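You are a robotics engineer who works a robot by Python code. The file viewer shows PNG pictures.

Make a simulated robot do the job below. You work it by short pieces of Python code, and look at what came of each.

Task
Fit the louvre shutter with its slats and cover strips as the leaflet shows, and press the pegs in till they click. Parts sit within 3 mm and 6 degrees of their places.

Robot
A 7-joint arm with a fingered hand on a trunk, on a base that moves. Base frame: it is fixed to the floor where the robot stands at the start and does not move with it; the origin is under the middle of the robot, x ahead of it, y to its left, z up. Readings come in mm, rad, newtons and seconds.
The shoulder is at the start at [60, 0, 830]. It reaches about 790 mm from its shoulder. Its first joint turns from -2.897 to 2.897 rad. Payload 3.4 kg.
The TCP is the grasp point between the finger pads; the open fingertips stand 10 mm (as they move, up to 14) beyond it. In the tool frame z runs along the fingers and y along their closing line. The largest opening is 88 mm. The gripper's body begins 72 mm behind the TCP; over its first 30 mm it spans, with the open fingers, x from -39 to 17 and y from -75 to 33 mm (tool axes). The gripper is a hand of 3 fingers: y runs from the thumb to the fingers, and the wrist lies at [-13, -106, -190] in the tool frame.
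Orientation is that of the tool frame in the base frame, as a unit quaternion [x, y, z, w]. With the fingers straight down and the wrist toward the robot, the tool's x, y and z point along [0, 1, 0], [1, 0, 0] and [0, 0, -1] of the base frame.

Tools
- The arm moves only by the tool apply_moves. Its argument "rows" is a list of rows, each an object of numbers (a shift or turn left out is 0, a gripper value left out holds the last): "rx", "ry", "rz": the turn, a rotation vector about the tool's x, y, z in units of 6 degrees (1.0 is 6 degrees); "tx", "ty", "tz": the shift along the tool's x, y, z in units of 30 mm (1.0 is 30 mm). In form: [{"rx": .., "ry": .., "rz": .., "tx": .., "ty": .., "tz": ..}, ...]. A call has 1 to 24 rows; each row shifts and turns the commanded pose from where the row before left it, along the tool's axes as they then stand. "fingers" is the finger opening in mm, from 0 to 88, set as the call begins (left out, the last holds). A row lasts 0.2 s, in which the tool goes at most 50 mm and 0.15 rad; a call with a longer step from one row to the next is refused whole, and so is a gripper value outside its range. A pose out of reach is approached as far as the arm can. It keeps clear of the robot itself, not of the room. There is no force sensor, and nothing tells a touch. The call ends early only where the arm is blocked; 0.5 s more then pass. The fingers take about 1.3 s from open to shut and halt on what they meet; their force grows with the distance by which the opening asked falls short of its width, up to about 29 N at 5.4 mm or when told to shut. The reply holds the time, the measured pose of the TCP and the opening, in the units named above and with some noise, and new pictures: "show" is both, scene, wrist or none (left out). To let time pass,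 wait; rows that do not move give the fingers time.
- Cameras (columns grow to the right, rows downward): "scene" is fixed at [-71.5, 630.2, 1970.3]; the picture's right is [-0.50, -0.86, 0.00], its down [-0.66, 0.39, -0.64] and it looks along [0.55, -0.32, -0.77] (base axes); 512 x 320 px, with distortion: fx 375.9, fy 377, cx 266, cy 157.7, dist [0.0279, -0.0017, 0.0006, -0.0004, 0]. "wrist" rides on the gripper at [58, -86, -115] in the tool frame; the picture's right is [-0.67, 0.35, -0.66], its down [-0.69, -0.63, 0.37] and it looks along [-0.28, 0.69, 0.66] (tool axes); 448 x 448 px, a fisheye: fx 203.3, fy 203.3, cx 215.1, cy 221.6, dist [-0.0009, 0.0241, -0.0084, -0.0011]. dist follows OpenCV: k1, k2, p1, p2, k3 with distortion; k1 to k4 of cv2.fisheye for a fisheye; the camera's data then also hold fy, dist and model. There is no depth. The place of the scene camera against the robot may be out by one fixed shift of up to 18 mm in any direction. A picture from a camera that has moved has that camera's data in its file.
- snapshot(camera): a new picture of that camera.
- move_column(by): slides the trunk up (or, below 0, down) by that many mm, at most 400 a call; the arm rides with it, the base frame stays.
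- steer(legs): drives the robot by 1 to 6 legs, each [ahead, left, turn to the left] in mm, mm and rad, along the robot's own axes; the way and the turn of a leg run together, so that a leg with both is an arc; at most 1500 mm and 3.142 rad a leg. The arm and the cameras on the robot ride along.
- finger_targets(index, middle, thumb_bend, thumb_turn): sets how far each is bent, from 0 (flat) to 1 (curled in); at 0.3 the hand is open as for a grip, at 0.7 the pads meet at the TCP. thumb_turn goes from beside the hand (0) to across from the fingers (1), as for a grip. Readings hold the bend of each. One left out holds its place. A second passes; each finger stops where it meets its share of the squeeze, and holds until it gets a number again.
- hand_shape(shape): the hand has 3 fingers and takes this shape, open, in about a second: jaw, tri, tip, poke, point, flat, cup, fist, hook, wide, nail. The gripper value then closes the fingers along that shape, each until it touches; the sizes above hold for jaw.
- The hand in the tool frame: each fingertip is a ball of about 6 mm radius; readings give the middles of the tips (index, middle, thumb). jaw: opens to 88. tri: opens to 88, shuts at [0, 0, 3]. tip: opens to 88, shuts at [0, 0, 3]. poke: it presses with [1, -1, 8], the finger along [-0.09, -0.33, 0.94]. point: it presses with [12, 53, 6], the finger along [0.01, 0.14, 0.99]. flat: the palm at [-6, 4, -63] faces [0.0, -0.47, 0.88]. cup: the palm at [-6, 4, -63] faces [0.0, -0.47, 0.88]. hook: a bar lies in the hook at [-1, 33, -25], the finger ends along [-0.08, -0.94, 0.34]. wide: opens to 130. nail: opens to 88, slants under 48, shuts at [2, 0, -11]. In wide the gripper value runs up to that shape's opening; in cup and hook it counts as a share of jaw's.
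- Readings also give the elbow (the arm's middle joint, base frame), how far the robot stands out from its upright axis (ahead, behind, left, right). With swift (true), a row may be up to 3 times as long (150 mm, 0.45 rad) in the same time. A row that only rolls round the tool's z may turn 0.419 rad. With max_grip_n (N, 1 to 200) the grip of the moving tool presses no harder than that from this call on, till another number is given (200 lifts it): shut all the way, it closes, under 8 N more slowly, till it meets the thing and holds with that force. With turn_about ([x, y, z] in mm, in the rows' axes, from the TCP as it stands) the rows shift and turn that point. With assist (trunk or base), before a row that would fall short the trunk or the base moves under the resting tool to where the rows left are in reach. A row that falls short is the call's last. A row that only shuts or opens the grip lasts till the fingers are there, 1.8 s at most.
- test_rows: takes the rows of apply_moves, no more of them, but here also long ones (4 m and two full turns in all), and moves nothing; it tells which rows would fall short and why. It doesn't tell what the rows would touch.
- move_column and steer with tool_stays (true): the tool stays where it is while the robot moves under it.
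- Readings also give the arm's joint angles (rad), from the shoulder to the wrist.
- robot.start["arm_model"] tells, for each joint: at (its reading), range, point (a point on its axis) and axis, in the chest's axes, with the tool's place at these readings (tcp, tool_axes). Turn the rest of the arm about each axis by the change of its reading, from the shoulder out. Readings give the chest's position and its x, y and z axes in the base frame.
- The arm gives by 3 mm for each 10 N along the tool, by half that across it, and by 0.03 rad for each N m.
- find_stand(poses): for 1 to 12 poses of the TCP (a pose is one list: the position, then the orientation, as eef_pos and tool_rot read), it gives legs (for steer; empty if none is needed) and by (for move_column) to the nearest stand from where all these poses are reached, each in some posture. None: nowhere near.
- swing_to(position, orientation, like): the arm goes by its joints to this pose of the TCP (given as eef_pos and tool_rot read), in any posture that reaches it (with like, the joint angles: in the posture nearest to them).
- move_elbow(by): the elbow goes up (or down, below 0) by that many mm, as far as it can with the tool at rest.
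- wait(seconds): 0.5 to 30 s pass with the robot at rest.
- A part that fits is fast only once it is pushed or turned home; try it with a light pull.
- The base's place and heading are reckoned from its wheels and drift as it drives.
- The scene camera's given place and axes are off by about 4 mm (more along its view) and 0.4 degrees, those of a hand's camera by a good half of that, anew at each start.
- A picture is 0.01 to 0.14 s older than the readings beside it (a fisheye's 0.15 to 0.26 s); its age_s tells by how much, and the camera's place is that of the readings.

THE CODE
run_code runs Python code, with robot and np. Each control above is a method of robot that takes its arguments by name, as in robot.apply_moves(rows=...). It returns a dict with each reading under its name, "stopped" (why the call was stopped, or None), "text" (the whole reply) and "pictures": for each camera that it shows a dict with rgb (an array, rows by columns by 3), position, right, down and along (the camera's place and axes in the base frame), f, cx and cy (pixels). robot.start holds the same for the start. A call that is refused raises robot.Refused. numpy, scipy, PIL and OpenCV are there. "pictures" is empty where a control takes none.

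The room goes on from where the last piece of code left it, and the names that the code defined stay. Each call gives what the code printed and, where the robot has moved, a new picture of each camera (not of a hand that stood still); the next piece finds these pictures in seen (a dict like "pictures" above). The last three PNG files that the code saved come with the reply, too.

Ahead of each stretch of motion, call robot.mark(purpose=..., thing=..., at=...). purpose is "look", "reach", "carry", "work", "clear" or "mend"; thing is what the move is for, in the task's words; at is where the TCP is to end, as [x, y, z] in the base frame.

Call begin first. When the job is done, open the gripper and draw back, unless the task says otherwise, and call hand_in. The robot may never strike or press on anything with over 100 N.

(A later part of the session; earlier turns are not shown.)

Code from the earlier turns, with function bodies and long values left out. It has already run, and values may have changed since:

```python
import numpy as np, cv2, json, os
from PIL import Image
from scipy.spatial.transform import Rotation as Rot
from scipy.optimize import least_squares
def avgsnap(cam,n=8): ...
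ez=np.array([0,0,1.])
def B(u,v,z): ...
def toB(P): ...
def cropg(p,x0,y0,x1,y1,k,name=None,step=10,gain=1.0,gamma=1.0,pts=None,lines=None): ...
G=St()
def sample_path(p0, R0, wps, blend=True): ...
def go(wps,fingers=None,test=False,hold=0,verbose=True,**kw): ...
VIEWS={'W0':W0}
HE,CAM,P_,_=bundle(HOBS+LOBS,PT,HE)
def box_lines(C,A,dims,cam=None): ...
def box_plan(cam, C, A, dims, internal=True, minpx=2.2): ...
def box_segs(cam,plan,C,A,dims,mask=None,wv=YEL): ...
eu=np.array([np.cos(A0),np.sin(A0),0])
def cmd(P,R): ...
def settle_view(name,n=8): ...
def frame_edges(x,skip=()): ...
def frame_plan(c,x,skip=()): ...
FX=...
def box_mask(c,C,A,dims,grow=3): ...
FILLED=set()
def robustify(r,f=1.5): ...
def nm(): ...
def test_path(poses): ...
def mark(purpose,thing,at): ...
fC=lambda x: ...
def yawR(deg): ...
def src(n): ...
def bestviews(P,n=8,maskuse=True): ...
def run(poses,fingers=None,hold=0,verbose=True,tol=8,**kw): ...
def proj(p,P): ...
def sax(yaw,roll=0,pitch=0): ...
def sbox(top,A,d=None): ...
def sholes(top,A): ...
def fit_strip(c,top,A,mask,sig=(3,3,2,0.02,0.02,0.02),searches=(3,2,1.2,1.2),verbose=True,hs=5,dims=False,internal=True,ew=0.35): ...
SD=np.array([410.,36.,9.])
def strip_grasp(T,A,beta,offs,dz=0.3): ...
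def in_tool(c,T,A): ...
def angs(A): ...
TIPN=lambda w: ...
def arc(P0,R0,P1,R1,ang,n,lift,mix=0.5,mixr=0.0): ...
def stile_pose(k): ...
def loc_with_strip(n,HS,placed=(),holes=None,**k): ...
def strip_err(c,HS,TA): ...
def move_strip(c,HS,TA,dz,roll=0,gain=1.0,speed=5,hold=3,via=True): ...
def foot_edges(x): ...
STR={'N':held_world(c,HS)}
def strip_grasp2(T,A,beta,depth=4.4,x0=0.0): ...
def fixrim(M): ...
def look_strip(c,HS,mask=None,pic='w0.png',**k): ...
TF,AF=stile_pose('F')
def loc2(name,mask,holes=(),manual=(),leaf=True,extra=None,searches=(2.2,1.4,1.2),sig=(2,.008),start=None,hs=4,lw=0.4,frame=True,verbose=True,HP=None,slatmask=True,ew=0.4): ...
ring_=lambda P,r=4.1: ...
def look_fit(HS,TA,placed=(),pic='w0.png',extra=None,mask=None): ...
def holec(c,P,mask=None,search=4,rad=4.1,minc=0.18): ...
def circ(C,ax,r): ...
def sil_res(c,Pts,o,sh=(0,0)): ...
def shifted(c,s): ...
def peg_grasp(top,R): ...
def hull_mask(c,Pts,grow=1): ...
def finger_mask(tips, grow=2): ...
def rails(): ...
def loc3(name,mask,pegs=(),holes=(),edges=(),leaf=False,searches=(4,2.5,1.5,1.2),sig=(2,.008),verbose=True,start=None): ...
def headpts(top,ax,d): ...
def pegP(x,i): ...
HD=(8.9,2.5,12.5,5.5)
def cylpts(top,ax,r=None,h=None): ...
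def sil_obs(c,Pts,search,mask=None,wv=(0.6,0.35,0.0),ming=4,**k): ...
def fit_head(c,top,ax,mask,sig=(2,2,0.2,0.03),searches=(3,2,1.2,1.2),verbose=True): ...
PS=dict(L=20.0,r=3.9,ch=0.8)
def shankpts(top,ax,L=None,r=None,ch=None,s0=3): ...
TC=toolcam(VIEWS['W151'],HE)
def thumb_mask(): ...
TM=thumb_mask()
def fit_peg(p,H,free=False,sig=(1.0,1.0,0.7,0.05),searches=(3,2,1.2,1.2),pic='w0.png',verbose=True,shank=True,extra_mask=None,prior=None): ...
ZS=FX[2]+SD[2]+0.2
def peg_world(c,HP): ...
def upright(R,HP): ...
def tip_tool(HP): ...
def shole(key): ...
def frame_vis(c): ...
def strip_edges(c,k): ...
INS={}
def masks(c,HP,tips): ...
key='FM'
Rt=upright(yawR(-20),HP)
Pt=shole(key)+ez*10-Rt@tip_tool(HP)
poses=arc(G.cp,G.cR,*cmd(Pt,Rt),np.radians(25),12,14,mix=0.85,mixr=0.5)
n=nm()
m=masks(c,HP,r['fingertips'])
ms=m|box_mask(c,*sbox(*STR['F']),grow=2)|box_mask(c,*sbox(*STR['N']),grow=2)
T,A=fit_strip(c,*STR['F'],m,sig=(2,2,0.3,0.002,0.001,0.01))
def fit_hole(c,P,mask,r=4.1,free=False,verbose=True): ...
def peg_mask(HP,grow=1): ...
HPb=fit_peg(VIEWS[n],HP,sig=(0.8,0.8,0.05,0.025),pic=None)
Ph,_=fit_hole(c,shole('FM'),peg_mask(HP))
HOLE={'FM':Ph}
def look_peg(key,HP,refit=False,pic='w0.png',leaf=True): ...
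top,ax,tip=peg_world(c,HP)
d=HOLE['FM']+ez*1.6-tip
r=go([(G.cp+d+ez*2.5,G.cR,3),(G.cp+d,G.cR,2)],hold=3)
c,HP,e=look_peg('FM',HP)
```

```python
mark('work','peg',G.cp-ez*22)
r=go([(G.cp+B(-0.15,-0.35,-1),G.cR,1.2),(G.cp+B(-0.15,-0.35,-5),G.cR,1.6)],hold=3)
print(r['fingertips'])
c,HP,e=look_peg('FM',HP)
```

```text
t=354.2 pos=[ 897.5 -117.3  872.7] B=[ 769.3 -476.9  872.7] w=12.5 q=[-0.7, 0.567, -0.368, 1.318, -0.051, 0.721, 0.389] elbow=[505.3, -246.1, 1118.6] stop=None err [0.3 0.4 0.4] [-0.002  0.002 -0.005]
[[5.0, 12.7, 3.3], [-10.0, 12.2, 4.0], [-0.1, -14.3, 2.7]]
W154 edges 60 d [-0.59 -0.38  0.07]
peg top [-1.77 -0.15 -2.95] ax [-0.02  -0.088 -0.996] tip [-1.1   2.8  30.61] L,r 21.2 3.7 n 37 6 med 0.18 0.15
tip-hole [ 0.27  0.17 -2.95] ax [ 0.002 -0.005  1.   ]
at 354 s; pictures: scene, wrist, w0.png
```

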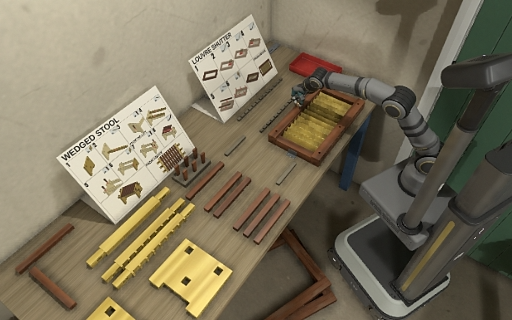

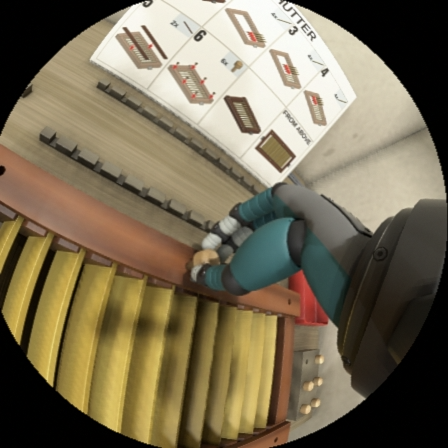

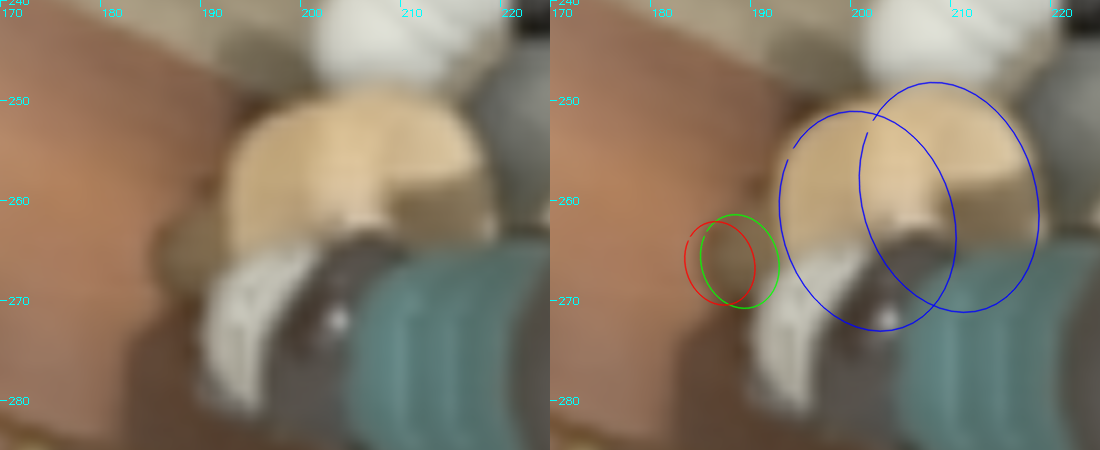

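```python
r=go([(G.cp+B(-0.1,0,-10),G.cR,2)],hold=3)
print(r['fingertips'])
def look_in(key,HP,pic='w0.png',leaf=True):
    n=nm(); c=settle_view(n,12); m=masks(c,HP,G.last['fingertips']); ms=m|box_mask(c,*sbox(*STR['F']),grow=2)|box_mask(c,*sbox(*STR['N']),grow=2)
    c=loc2(n,ms,lw=0.2,verbose=False,leaf=leaf); p=VIEWS[n]; print(n,'edges',len(G.eq[0]),'d',toB(c['tp2']-p['tp']).round(2),'tcp-cmd',toB(c['tp2']-G.cp).round(2))
    top,ax,tip=peg_world(c,HP); print('if unslipped: tip-hole',toB(tip-HOLE[key]).round(2),'head gap %.2f'%(top[2]-HD[2]-ZS))
    # head's height with the peg taken to stand in the hole
    mk=TM|hull_mask(c,circ(HOLE[key],ez,5),1); x=np.array([0,0,top[2]]); sg=np.array([0.35,0.35,4]); x0=x.copy(); P0=HOLE[key]*[1,1,0]
    for se in(3,2,1.2,1.2):
        o=sil_obs(c,cylpts(P0+B(*x),ez),se,mk,wv=(1,0,-1),ming=3,step=1.2)
        x=least_squares(lambda x:np.r_[robustify(sil_res(c,cylpts(P0+B(*x),ez),o)/0.35,1.5),(x-x0)/sg],x).x
    t2=P0+B(*x); print('seen: head off',x[:2].round(2),'gap %.2f'%(x[2]-HD[2]-ZS),'n',len(o))
    if pic:
        a=cropg(c,175,230,235,285,9,None,step=10,gamma=0.7); b=cropg(c,175,230,235,285,9,None,step=10,gamma=0.7,lines=[circ(HOLE[key],ez,4.1)]+[(cylpts(top,ax)[a_:a_+48],(0,0,255)) for a_ in(48,96)]+[(cylpts(t2,ez)[a_:a_+48],(255,0,0)) for a_ in(48,96)])
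        Image.fromarray(np.hstack([a,b])).save(pic)
    return c,t2
c,t2=look_in('FM',HP)
```

```text
t=356.1 pos=[ 895.9 -116.9  861.4] B=[ 768.  -475.9  861.4] w=12.6 q=[-0.705, 0.571, -0.37, 1.344, -0.054, 0.693, 0.396] elbow=[504.3, -244.8, 1118.7] stop=None err [-0.9  1.4 -0.9] [-0.002  0.002 -0.005]
[[5.0, 12.7, 3.3], [-10.0, 12.2, 4.0], [-0.1, -14.3, 2.7]]
W155 edges 61 d [ 0.03 -0.88  0.9 ] tcp-cmd [-0.52  0.69  0.55]
if unslipped: tip-hole [ -1.13   0.67 -12.46] head gap 8.73
seen: head off [0.07 0.36] gap 15.27 n 36
at 356 s; pictures: scene, wrist, w0.png
```

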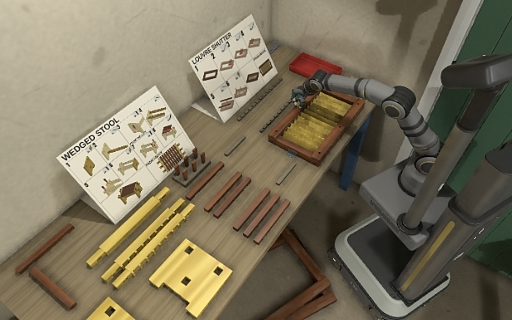

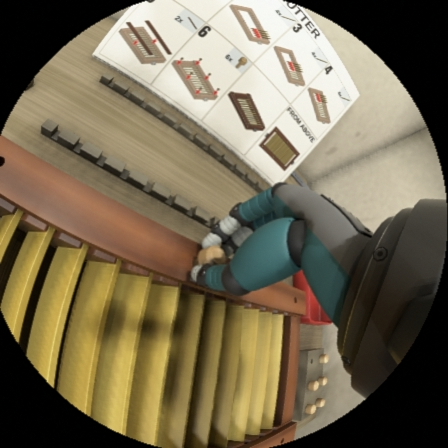

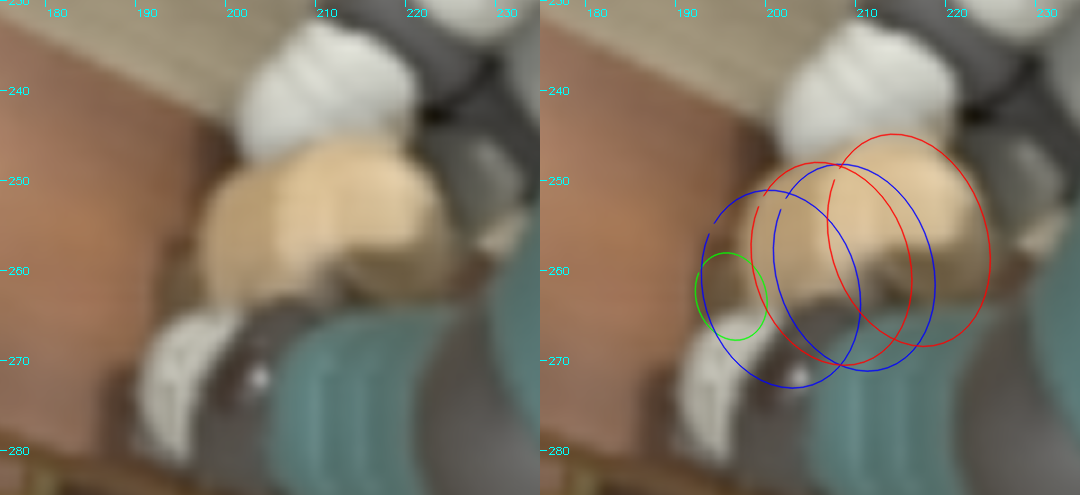

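```python
for k in ['W152','W153','W154','W155']:
    cc=CAM[k]; m=masks(cc,HP,G.last['fingertips'])|hull_mask(cc,cylpts(t2,ez),2)
    T_,A_=fit_strip(cc,*STR['F'],m,sig=(2,2,0.05,0.002,0.0003,0.01),verbose=False)
    print(k,'strip holes off',toB(sholes(T_,A_)-sholes(TF,AF)).round(2).tolist(),'tcp',toB(cc['tp2']).round(2))
cropg(c,100,215,320,330,4.8,'w0.png',step=10,gamma=0.7,lines=box_lines(*sbox(T_,A_),c))
cropg(c,180,235,235,280,18,'w1.png',step=10,gamma=0.8)
```

```text
W152 strip holes off [[0.92, 0.34, -0.38], [-0.2, 0.35, 0.17], [-1.32, 0.35, 0.73]] tcp [ 770.58 -476.41  883.6 ]
W153 strip holes off [[0.83, 0.33, -0.39], [-0.31, 0.33, 0.16], [-1.44, 0.34, 0.72]] tcp [ 769.75 -476.82  876.28]
W154 strip holes off [[0.77, 0.4, -0.38], [-0.16, 0.41, 0.17], [-1.09, 0.41, 0.73]] tcp [ 769.76 -477.13  872.32]
W155 strip holes off [[0.83, 0.58, -0.37], [-0.18, 0.59, 0.18], [-1.18, 0.59, 0.73]] tcp [ 768.37 -476.62  862.81]
at 356 s; pictures: w0.png, w1.png
```

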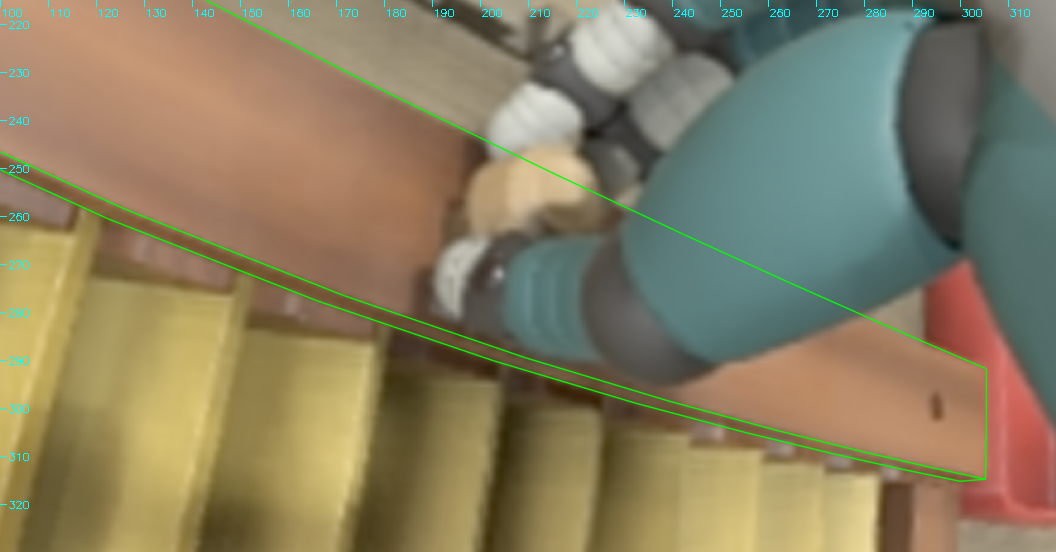

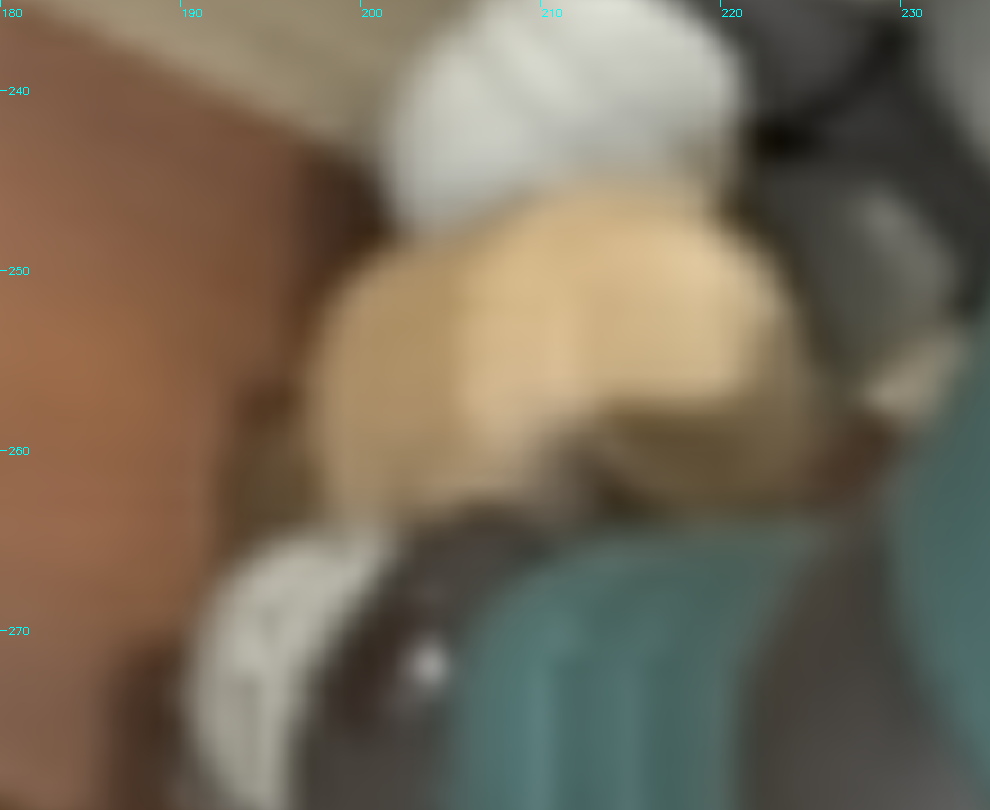

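```python
r=run([(G.cp,G.cR)],fingers=26,hold=2)
print(r['fingertips'])
def look_peg_in(key,gap0,pic='w0.png',leaf=True,tilt=0.04,box=(165,220,245,295)):
    n=nm(); c=settle_view(n,12); t0=HOLE[key]+ez*(gap0+HD[2]); fm=finger_mask(G.last['fingertips'],grow=1)
    m=masks(c,None,G.last['fingertips'])|hull_mask(c,np.vstack([cylpts(t0+ez*3,ez),circ(HOLE[key],ez,9)]),2); ms=m|box_mask(c,*sbox(*STR['F']),grow=2)|box_mask(c,*sbox(*STR['N']),grow=2)
    c=loc2(n,ms,lw=0.2,verbose=False,leaf=leaf); p=VIEWS[n]; print(n,'edges',len(G.eq[0]),'d',toB(c['tp2']-p['tp']).round(2),'tcp',toB(c['tp2']).round(2),'tcp-cmd',toB(c['tp2']-G.cp).round(2))
    def st(x): a=ez+B(x[0],x[1],0); a/=np.linalg.norm(a); return HOLE[key]-ez*3+a*(x[2]+HD[2]+3),a
    best=None
    for g0 in (gap0,gap0-3,gap0-6,gap0+3):
        if g0<-1: continue
        x=np.array([0,0,g0]); x0=x.copy(); sg=np.array([tilt,tilt,6])
        for se in(2.5,2,1.2,1.2):
            o=sil_obs(c,cylpts(*st(x)),se,fm,wv=(0.5,1,-0.6),ming=3,step=1.2)
            if len(o)<5: break
            x=least_squares(lambda x:np.r_[robustify(sil_res(c,cylpts(*st(x)),o)/0.35,1.5),(x-x0)/sg],x,x_scale=sg).x
        else:
            sc=(abs(sil_res(c,cylpts(*st(x)),o))<0.4).sum()
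            if best is None or sc>best[0]: best=(sc,x,len(o))
    x=best[1]; top,ax=st(x); print('gap %.2f tilt'%x[2],x[:2].round(3),'n',best[2],'good',best[0],'top in tool',(c['tR2'].T@(top-c['tp2'])).round(2))
    if pic:
        k=540/(box[2]-box[0]); a=cropg(c,*box,k,None,step=10,gamma=0.75); b=cropg(c,*box,k,None,step=10,gamma=0.75,lines=[circ(HOLE[key],ez,4.1)]+[(cylpts(top,ax)[a_:a_+48],(255,0,0)) for a_ in(0,48,96)])
        Image.fromarray(np.hstack([a,b])).save(pic)
    return c,top,ax
c,top,ax=look_peg_in('FM',14)
```

```text
t=357.9 pos=[ 895.9 -116.9  861.3] B=[ 768.  -475.9  861.3] w=22.6 q=[-0.705, 0.571, -0.37, 1.344, -0.052, 0.693, 0.396] elbow=[504.3, -244.8, 1118.7] stop=None err [-0.9  1.4 -1. ] [-0.002  0.002 -0.005]
[[5.2, 18.7, 3.8], [-10.3, 19.7, 4.5], [0.1, -20.4, 3.1]]
W156 edges 59 d [ 0.04 -0.93  0.91] tcp [ 768.38 -476.68  862.72] tcp-cmd [-0.52  0.64  0.46]
gap 15.27 tilt [-0.018  0.058] n 41 good 36 top in tool [-0.65 -0.01 -9.44]
at 358 s; pictures: scene, wrist, w0.png
```

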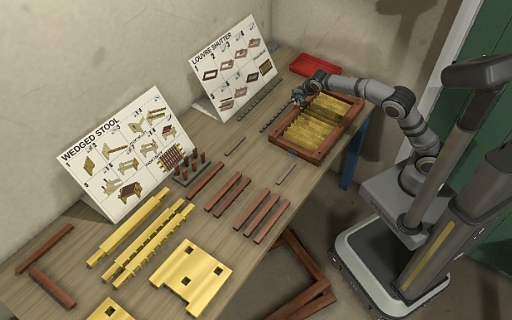

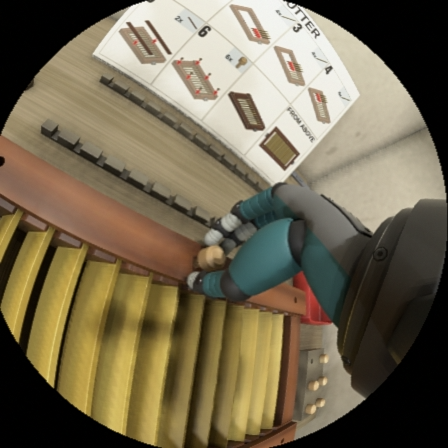

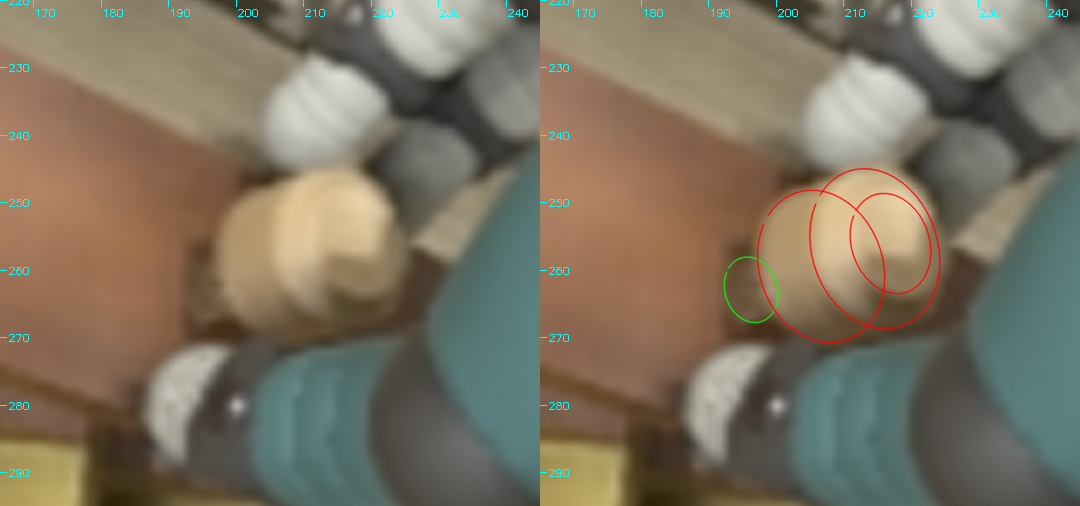

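```python
PRS=np.array([-2.2,0.8,8.5])   # the head's top in the tool frame under the shut fingertips
Rv=c['tR2']; Rfix=yawR(-20)@Rv.T
top0=HOLE['FM']+ez*(14+HD[2])
Pp=top0-yawR(-20)@PRS; off=c['tp2']-G.cp; Rc=Rfix@G.cR
print(toB(Pp-c['tp2']))
r=go([(G.cp+ez*10+B(0.4,-0.2,0),G.cR,5),(Pp-off+ez*4,Rc,6)],hold=0)
r=run([(G.cp,G.cR)],fingers=0,hold=1); print(r['fingertips'])
r=go([(G.cp-ez*7,G.cR,2.4)],hold=3); print(r['fingertips'])
c,top,ax=look_peg_in('FM',12)
```

```text
[ 0.74868247  0.08913151 16.73192402]
t=359.2 pos=[ 897.9 -117.6  883.2] B=[ 769.6 -477.4  883.2] w=22.6 q=[-0.703, 0.522, -0.367, 1.365, -0.051, 0.672, 0.387] elbow=[496.0, -253.5, 1125.4] stop=None err [-0.1 -0.1  0.2] [-0.002  0.001  0.   ]
t=360.8 pos=[ 898.1 -117.6  883.1] B=[ 769.8 -477.4  883.1] w=0.0 q=[-0.703, 0.522, -0.367, 1.365, -0.052, 0.672, 0.387] elbow=[496.0, -253.5, 1125.4] stop=None err [ 0.1 -0.2  0.1] [-0.002  0.001  0.   ]
[[4.6, -4.7, 0.9], [-10.7, 0.7, 0.9], [-1.5, 6.4, -2.1]]
t=362.1 pos=[ 898.1 -118.1  877.9] B=[ 769.6 -477.9  877.9] w=0.0 q=[-0.703, 0.527, -0.367, 1.374, -0.052, 0.656, 0.389] elbow=[496.8, -254.1, 1123.8] stop=None err [-0.1 -0.7  1.9] [-0.004  0.     0.   ]
[[3.5, -5.3, 0.1], [-7.7, -0.2, 1.2], [-0.4, 6.2, -1.7]]
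W157 edges 62 d [0.   0.01 0.32] tcp [ 769.23 -477.4   878.06] tcp-cmd [-0.42 -0.18  2.07]
gap 11.52 tilt [-0.024  0.018] n 34 good 34 top in tool [-1.22 -0.38  9.6 ]
at 362 s; pictures: scene, wrist, w0.png
```

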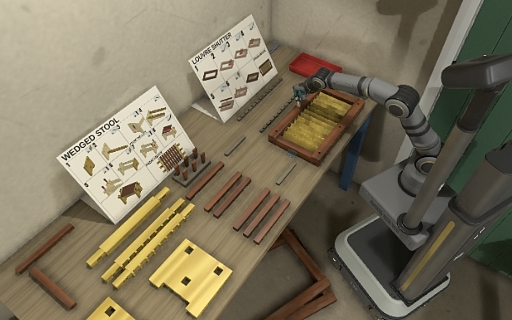

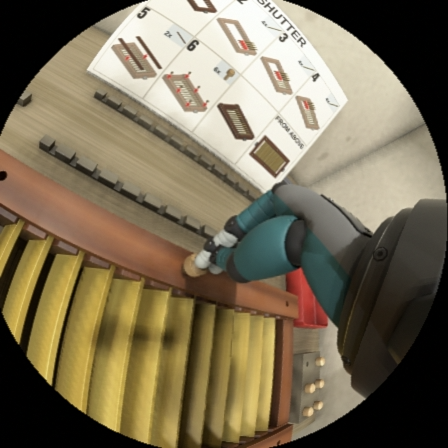

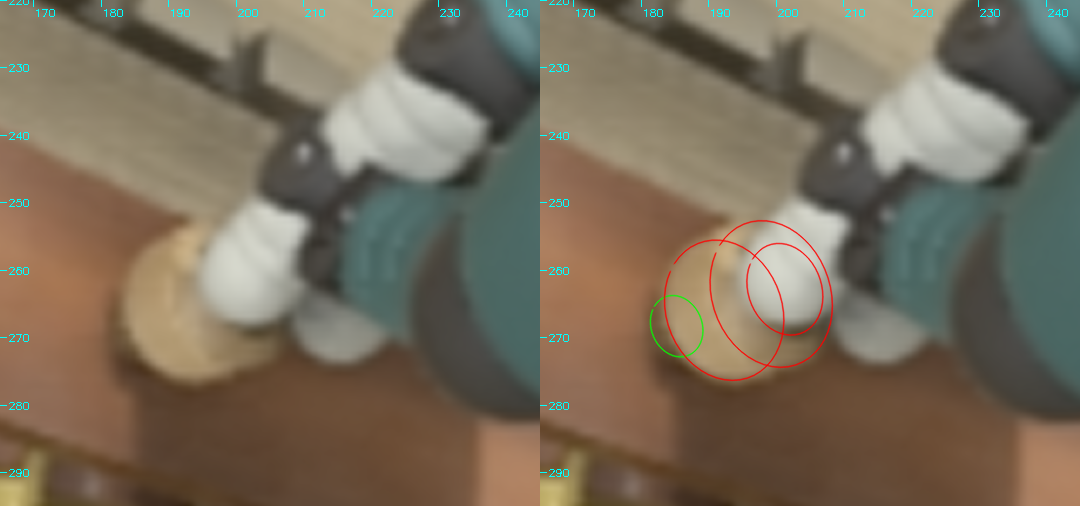

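```python
r=go([(G.cp-ez*5,G.cR,1.7)],hold=3); print(r['fingertips'])
c,top,ax=look_peg_in('FM',9)
```

```text
t=363.4 pos=[ 897.3 -118.6  872.6] B=[ 768.6 -478.   872.6] w=0.0 q=[-0.705, 0.534, -0.367, 1.384, -0.054, 0.642, 0.393] elbow=[499.5, -252.4, 1123.2] stop=None err [-1.  -0.8  1.6] [-0.004  0.     0.   ]
[[3.5, -5.3, 0.1], [-7.7, -0.2, 1.2], [-0.4, 6.2, -1.7]]
W158 edges 63 d [-0.09  0.18  0.64] tcp [ 769.62 -477.09  872.72] tcp-cmd [-0.03  0.14  1.73]
gap 6.99 tilt [-0.076 -0.032] n 32 good 32 top in tool [-3.12 -1.23  8.86]
at 363 s; pictures: scene, wrist, w0.png
```

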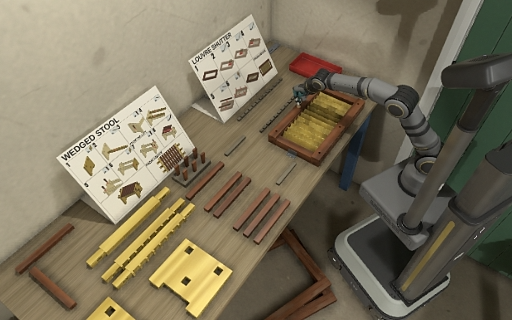

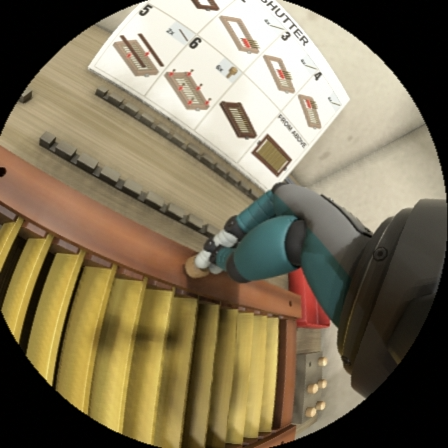

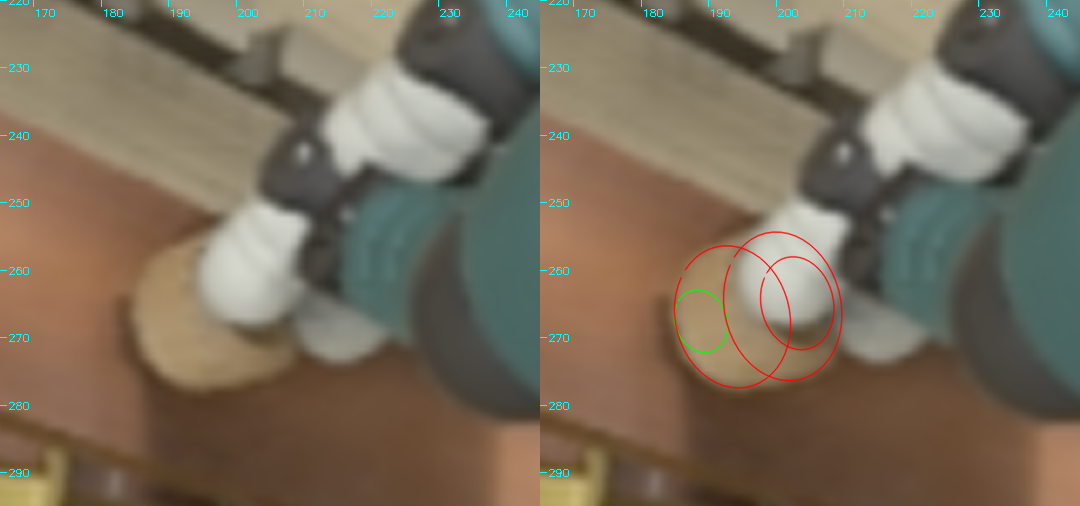

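```python
r=go([(G.cp+B(0,0,-8),G.cR,2)],hold=3); print(r['fingertips'])
c,top,ax=look_peg_in('FM',2)
```

```text
t=364.9 pos=[ 898.3 -116.6  869.4] B=[ 770.3 -476.6  869.4] w=0.0 q=[-0.703, 0.536, -0.367, 1.391, -0.054, 0.627, 0.394] elbow=[499.5, -252.4, 1123.2] stop=None err [0.7 0.6 6.4] [-0.004 -0.004  0.003]
[[4.0, -6.4, 0.2], [-7.7, -0.5, 1.0], [-0.4, 6.2, -1.7]]
W159 edges 63 d [-0.84 -0.03  1.25] tcp [ 769.68 -477.07  870.18] tcp-cmd [0.03 0.15 7.19]
gap 4.48 tilt [-0.088 -0.056] n 31 good 29 top in tool [-3.56 -1.23  8.85]
at 365 s; pictures: scene, wrist, w0.png
```

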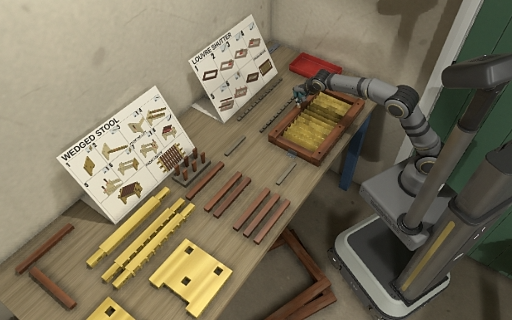

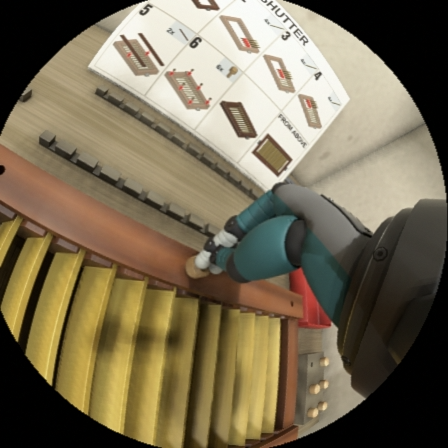

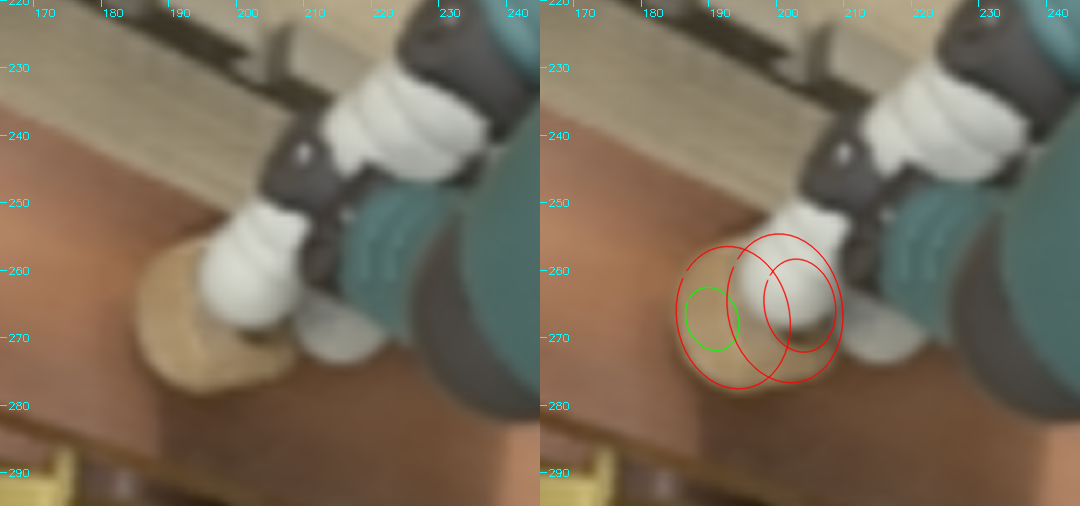

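```python
for k in ['W156','W157','W158','W159']:
    cc=CAM[k]; m=masks(cc,HP,G.last['fingertips'])|hull_mask(cc,cylpts(top,ez),4)
    T_,A_=fit_strip(cc,*STR['F'],m,sig=(2,2,0.05,0.002,0.0003,0.01),verbose=False)
    print(k,'strip holes off',toB(sholes(T_,A_)-sholes(TF,AF)).round(2).tolist(),'tcp',toB(cc['tp2']).round(2))
ims=[]
for k in ['W157','W158','W159']:
    cc=CAM[k]; ims.append(cropg(cc,175,240,220,290,8,None,step=10,gamma=0.8,lines=[circ(HOLE['FM'],ez,8.9),(circ(HOLE['FM']+ez*4,ez,8.9),(255,0,0)),(circ(HOLE['FM']+ez*8,ez,8.9),(0,0,255))]))
Image.fromarray(np.hstack(ims)).save('w0.png')
S3=avgsnap('scene',24); cropg(S3,285,80,325,115,24,'s0.png',step=10)
```

```text
W156 strip holes off [[0.82, 0.58, -0.37], [-0.16, 0.59, 0.18], [-1.13, 0.59, 0.74]] tcp [ 768.38 -476.68  862.72]
W157 strip holes off [[0.88, 0.28, -0.37], [-0.16, 0.28, 0.18], [-1.2, 0.28, 0.73]] tcp [ 769.23 -477.4   878.06]
W158 strip holes off [[0.87, 0.36, -0.38], [-0.18, 0.36, 0.17], [-1.23, 0.36, 0.72]] tcp [ 769.62 -477.09  872.72]
W159 strip holes off [[0.86, 0.27, -0.38], [-0.37, 0.27, 0.17], [-1.6, 0.28, 0.72]] tcp [ 769.68 -477.07  870.18]
at 365 s; pictures: w0.png, s0.png
```

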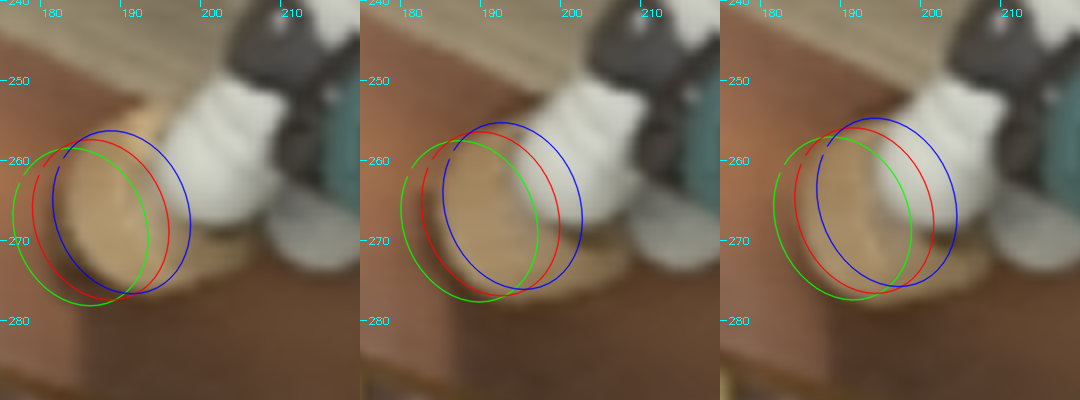

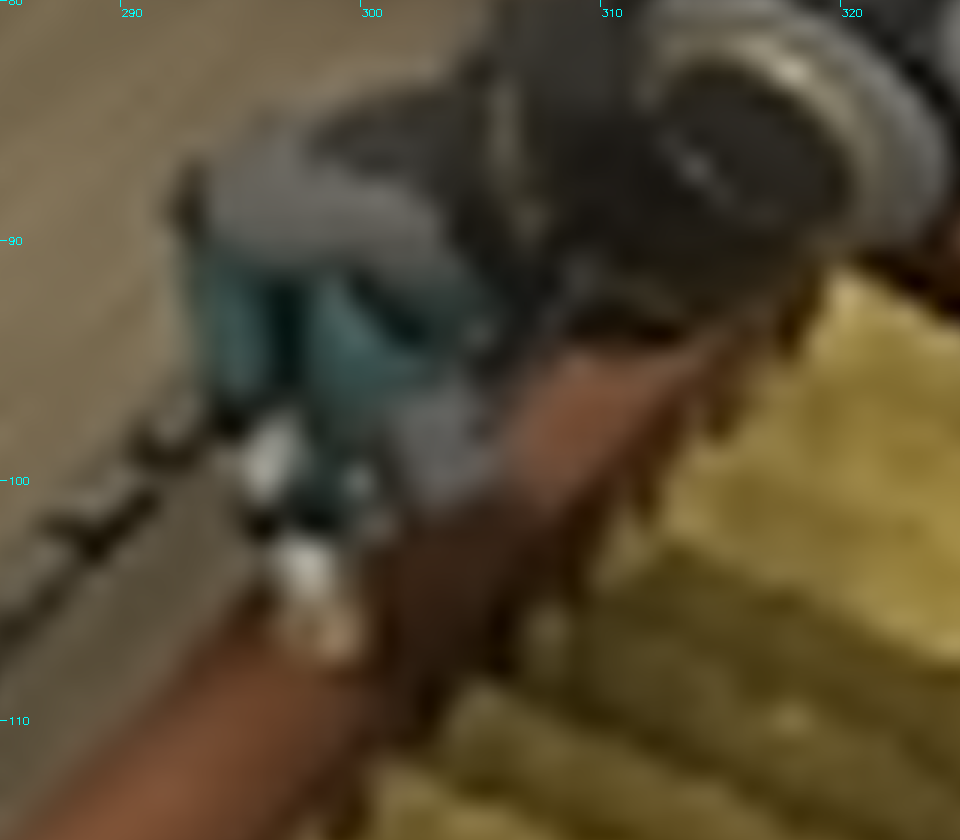

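```python
r=go([(G.cp+B(0.6,0.3,-4.5),G.cR,1.5)],hold=3,tol=20) if False else run(sample_path(G.cp,G.cR,[(G.cp+B(0.6,0.3,-4.5),G.cR,1.5)]),hold=3,tol=20); print(r['fingertips'])
c,top,ax=look_peg_in('FM',2)
```

```text
t=366.4 pos=[ 899.  -117.2  865.4] B=[ 770.7 -477.4  865.4] w=0.0 q=[-0.703, 0.543, -0.367, 1.396, -0.054, 0.616, 0.398] elbow=[503.2, -248.4, 1123.7] stop=None err [ 0.5 -0.5  6.9] [-0.004 -0.004  0.003]
[[4.0, -6.4, 0.2], [-7.7, -0.5, 1.0], [-0.4, 6.2, -1.7]]
W160 edges 65 d [-0.57 -0.09  0.72] tcp [ 770.38 -477.46  865.59] tcp-cmd [ 0.13 -0.54  7.1 ]
gap 1.33 tilt [-0.099 -0.057] n 30 good 25 top in tool [-3.24 -1.98  7.4 ]
at 366 s; pictures: scene, wrist, w0.png
```

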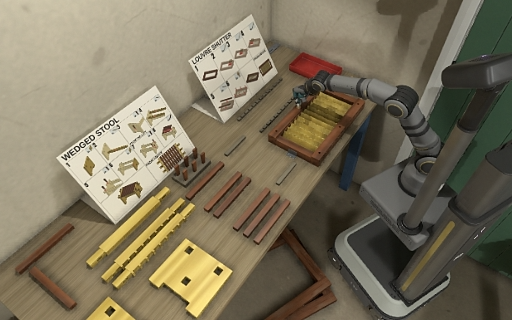

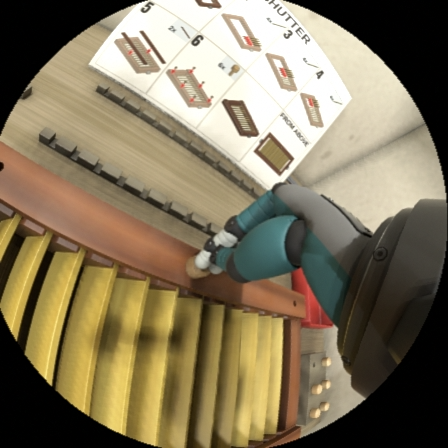

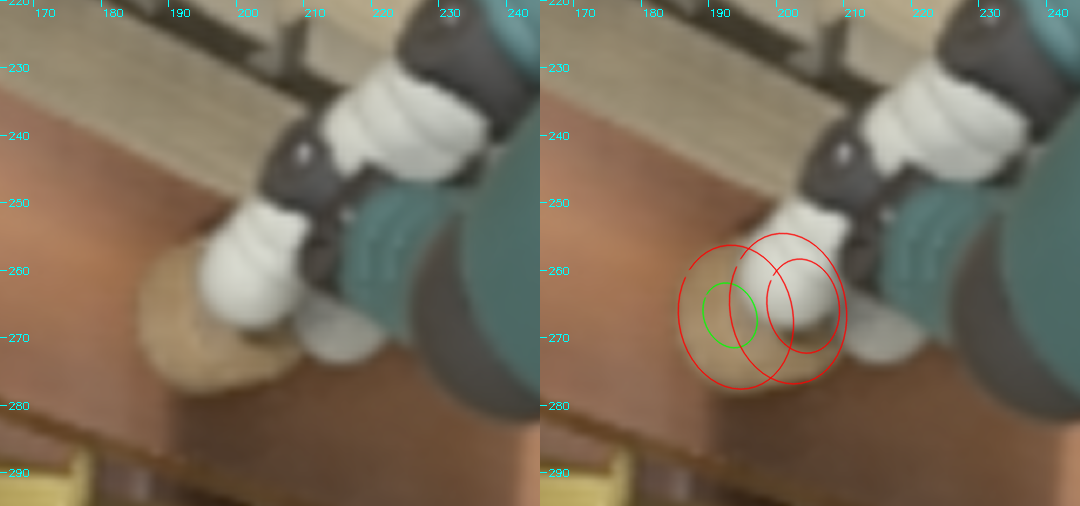

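```python
def press(d,speed=1.5,hold=3):
    r=run(sample_path(G.cp,G.cR,[(G.cp+d,G.cR,speed)]),hold=hold,tol=25); print(r['fingertips']); return r
r=press(B(0,0,-4))
c,top,ax=look_peg_in('FM',0.5)
```

```text
t=367.7 pos=[ 900.  -116.1  864.8] B=[ 772.1 -476.9  864.8] w=0.0 q=[-0.7, 0.546, -0.365, 1.395, -0.051, 0.609, 0.396] elbow=[503.3, -249.2, 1123.9] stop=None err [ 1.9  0.1 10.3] [-0.004 -0.009  0.003]
[[4.0, -6.4, 0.2], [-9.0, -1.3, 0.4], [-1.2, 5.4, -1.4]]
W161 edges 61 d [-0.86 -0.27  0.08] tcp [ 771.05 -477.45  864.8 ] tcp-cmd [ 0.81 -0.52 10.32]
gap 0.86 tilt [-0.074 -0.046] n 30 good 26 top in tool [-3.17 -2.28  7.03]
at 368 s; pictures: scene, wrist, w0.png
```

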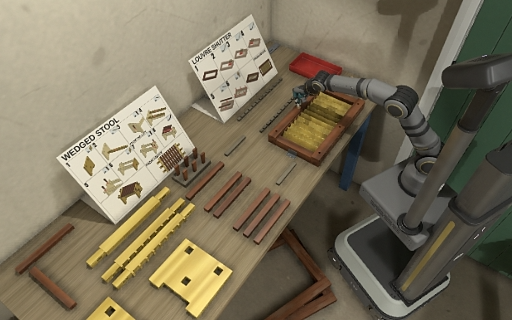

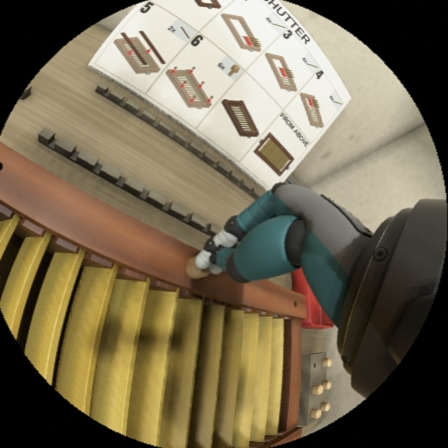

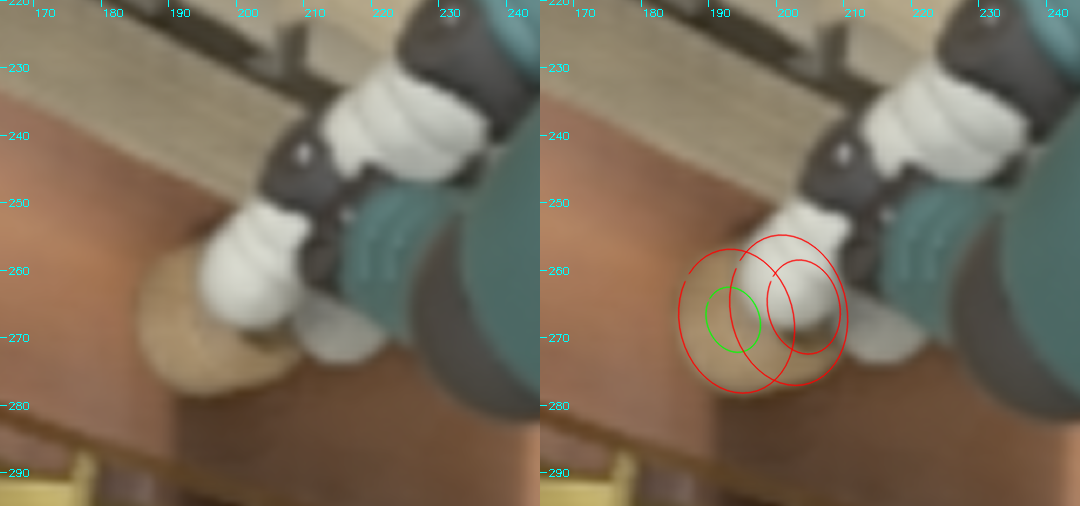

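```python
OFFH=B(-0.3,0.0,1.2)
Pq=HOLE['FM']+ez*HD[2]-yawR(-20)@np.array([-1.9,0.8,-1.8])-OFFH
r=run(sample_path(G.cp,G.cR,[(B(*toB(Pq)[:2],868.5),G.cR,5)]),tol=25)
r=run([(G.cp,G.cR)],fingers=26,hold=1); print(r['fingertips'])
r=go([(Pq,G.cR,4)],hold=3)
c,top,ax=look_peg_in('FM',0.3,tilt=0.02)
```

```text
t=368.9 pos=[ 897.3 -118.2  870.3] B=[ 768.8 -477.7  870.3] w=0.0 q=[-0.702, 0.532, -0.365, 1.391, -0.054, 0.635, 0.394] elbow=[494.9, -252.3, 1124.2] stop=None err [-0.5 -0.8  1.8] [-0.004  0.002  0.   ]
t=370.2 pos=[ 897.4 -118.1  870.4] B=[ 768.9 -477.6  870.4] w=24.5 q=[-0.702, 0.532, -0.365, 1.391, -0.054, 0.635, 0.394] elbow=[494.9, -252.3, 1124.2] stop=None err [-0.4 -0.7  1.9] [-0.004  0.002  0.   ]
[[5.0, 19.1, 3.4], [-8.2, 19.9, 2.7], [0.4, -20.1, 3.4]]
t=371.7 pos=[ 895.8 -118.4  854.4] B=[ 767.3 -477.2  854.4] w=24.5 q=[-0.705, 0.548, -0.365, 1.421, -0.056, 0.593, 0.405] elbow=[502.6, -248.6, 1121.4] stop=None err [-2.  -0.4  0.4] [-0.004  0.002  0.   ]
W162 edges 62 d [ 0.67 -0.53  0.61] tcp [ 768.93 -477.49  854.65] tcp-cmd [-0.39 -0.62  0.7 ]
gap 1.84 tilt [-0.017 -0.012] n 49 good 39 top in tool [-1.59  0.47 -4.14]
at 372 s; pictures: scene, wrist, w0.png
```

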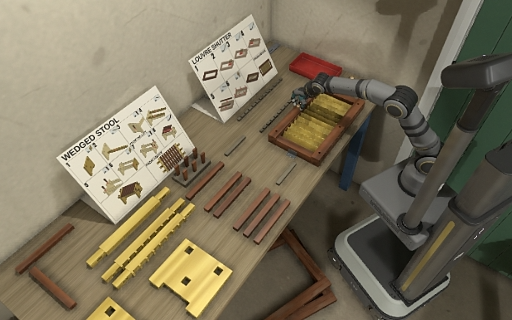

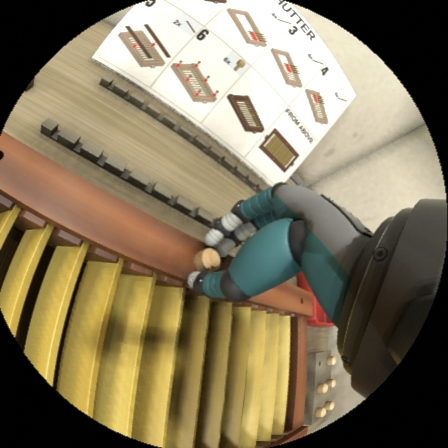

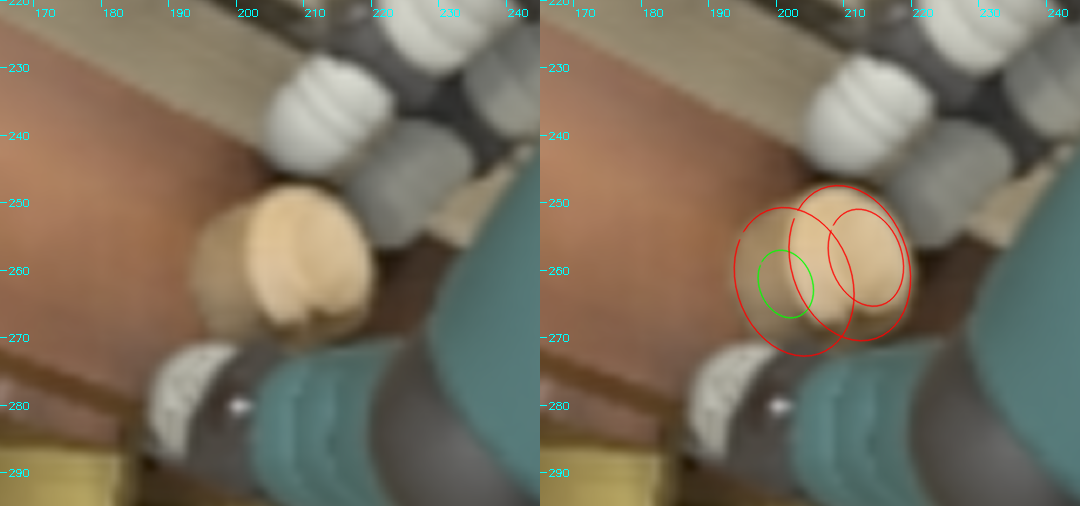

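```python
r=run([(G.cp,G.cR)],fingers=13,hold=1); print(r['fingertips'])
r=run(sample_path(G.cp,G.cR,[(G.cp+ez*6,G.cR,2),(G.cp+ez*16,G.cR,5)]),hold=3); print(r['fingertips'])
c,top,ax=look_peg_in('FM',1,tilt=0.02)
```

```text
t=373.1 pos=[ 895.6 -118.2  854.2] B=[ 767.2 -477.   854.2] w=12.8 q=[-0.705, 0.546, -0.365, 1.421, -0.056, 0.592, 0.403] elbow=[502.6, -248.6, 1121.4] stop=None err [-2.1 -0.1  0.2] [-0.004  0.002  0.   ]
[[5.4, 12.0, 2.5], [-10.2, 10.8, 3.6], [0.0, -11.7, 1.8]]
t=374.9 pos=[ 898.  -118.2  869.9] B=[ 769.4 -477.9  869.9] w=13.7 q=[-0.7, 0.534, -0.361, 1.389, -0.056, 0.635, 0.394] elbow=[497.5, -250.1, 1125.1] stop=None err [ 0.1 -1.1 -0.1] [-0.004  0.002  0.   ]
[[4.4, 13.6, 4.9], [-9.2, 11.5, 2.9], [-0.4, -12.8, 1.7]]
W163 edges 61 d [-0.78 -0.19 -0.12] tcp [ 769.24 -477.49  869.77] tcp-cmd [-0.09 -0.62 -0.18]
gap 2.21 tilt [-0.011  0.003] n 41 good 35 top in tool [-1.39  0.17 10.61]
at 375 s; pictures: scene, wrist, w0.png
```

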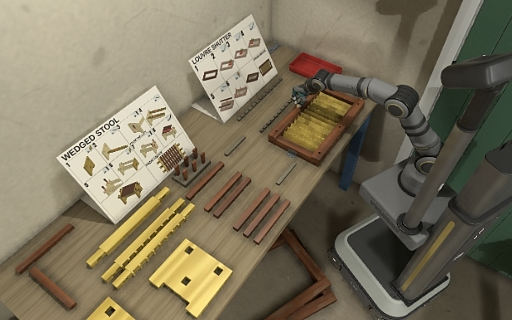

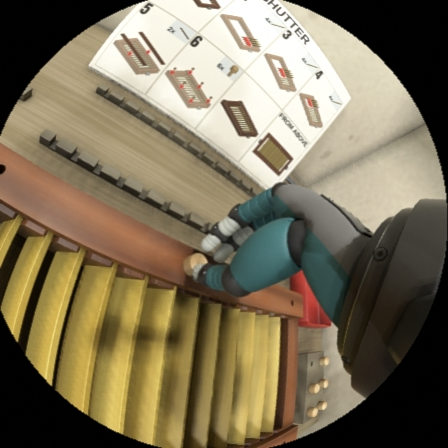

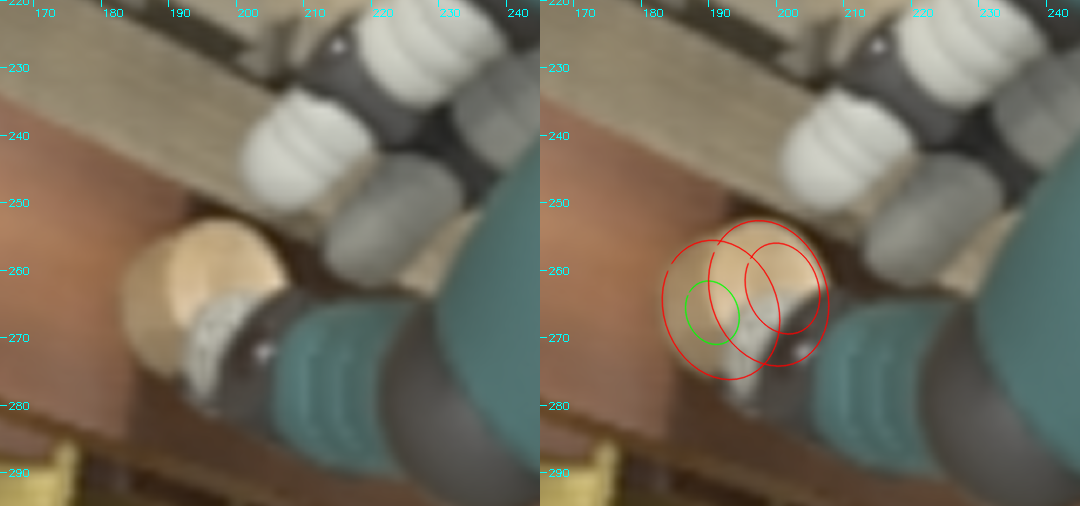

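```python
r=run([(G.cp+B(0,0.2,1.5),G.cR)],fingers=0,hold=1); print(r['fingertips'])
r=press(B(0,0,854.5-toB(G.cp)[2]),speed=3,hold=2)
c,top,ax=look_peg_in('FM',1,tilt=0.02,pic=None)
r=press(B(0,0,-5),speed=1.7)
c,top,ax=look_peg_in('FM',1,tilt=0.02)
```

```text
t=375.9 pos=[ 897.2 -117.5  870.6] B=[ 769.  -477.   870.6] w=0.0 q=[-0.7, 0.532, -0.361, 1.386, -0.056, 0.641, 0.394] elbow=[497.5, -250.1, 1125.1] stop=None err [-0.3 -0.3 -0.9] [-0.004  0.002  0.   ]
[[5.1, 3.3, 4.7], [-9.7, 3.4, 2.8], [-0.7, -6.1, 3.3]]
t=377.6 pos=[ 896.5 -117.8  865.4] B=[ 768.2 -477.   865.4] w=0.0 q=[-0.702, 0.538, -0.361, 1.405, -0.058, 0.607, 0.401] elbow=[499.7, -252.6, 1123.4] stop=None err [-1.1 -0.3 10.9] [-0.001 -0.01   0.003]
[[4.4, -3.4, 2.1], [-10.2, -0.3, 0.9], [-1.4, 1.1, -0.4]]
W164 edges 64 d [ 0.54 -0.39  1.  ] tcp [ 768.97 -477.01  865.94] tcp-cmd [-0.35 -0.34 11.44]
gap 1.13 tilt [-0.003 -0.006] n 30 good 27 top in tool [-1.88  0.69  7.86]
t=378.9 pos=[ 896.6 -117.7  865.4] B=[ 768.3 -476.9  865.4] w=0.0 q=[-0.7, 0.539, -0.361, 1.407, -0.058, 0.6, 0.401] elbow=[499.7, -252.6, 1123.4] stop=None err [-1.  -0.2 15.9] [-0.002 -0.014  0.   ]
[[5.4, -2.4, 0.7], [-10.4, -0.8, 0.7], [-1.4, 1.1, -0.4]]
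W165 edges 62 d [-0.25 -0.09  0.73] tcp [ 769.08 -477.02  865.88] tcp-cmd [-0.25 -0.36 16.38]
gap 1.19 tilt [-0.005 -0.003] n 31 good 28 top in tool [-1.89  0.5   7.73]
at 379 s; pictures: scene, wrist, w0.png
```

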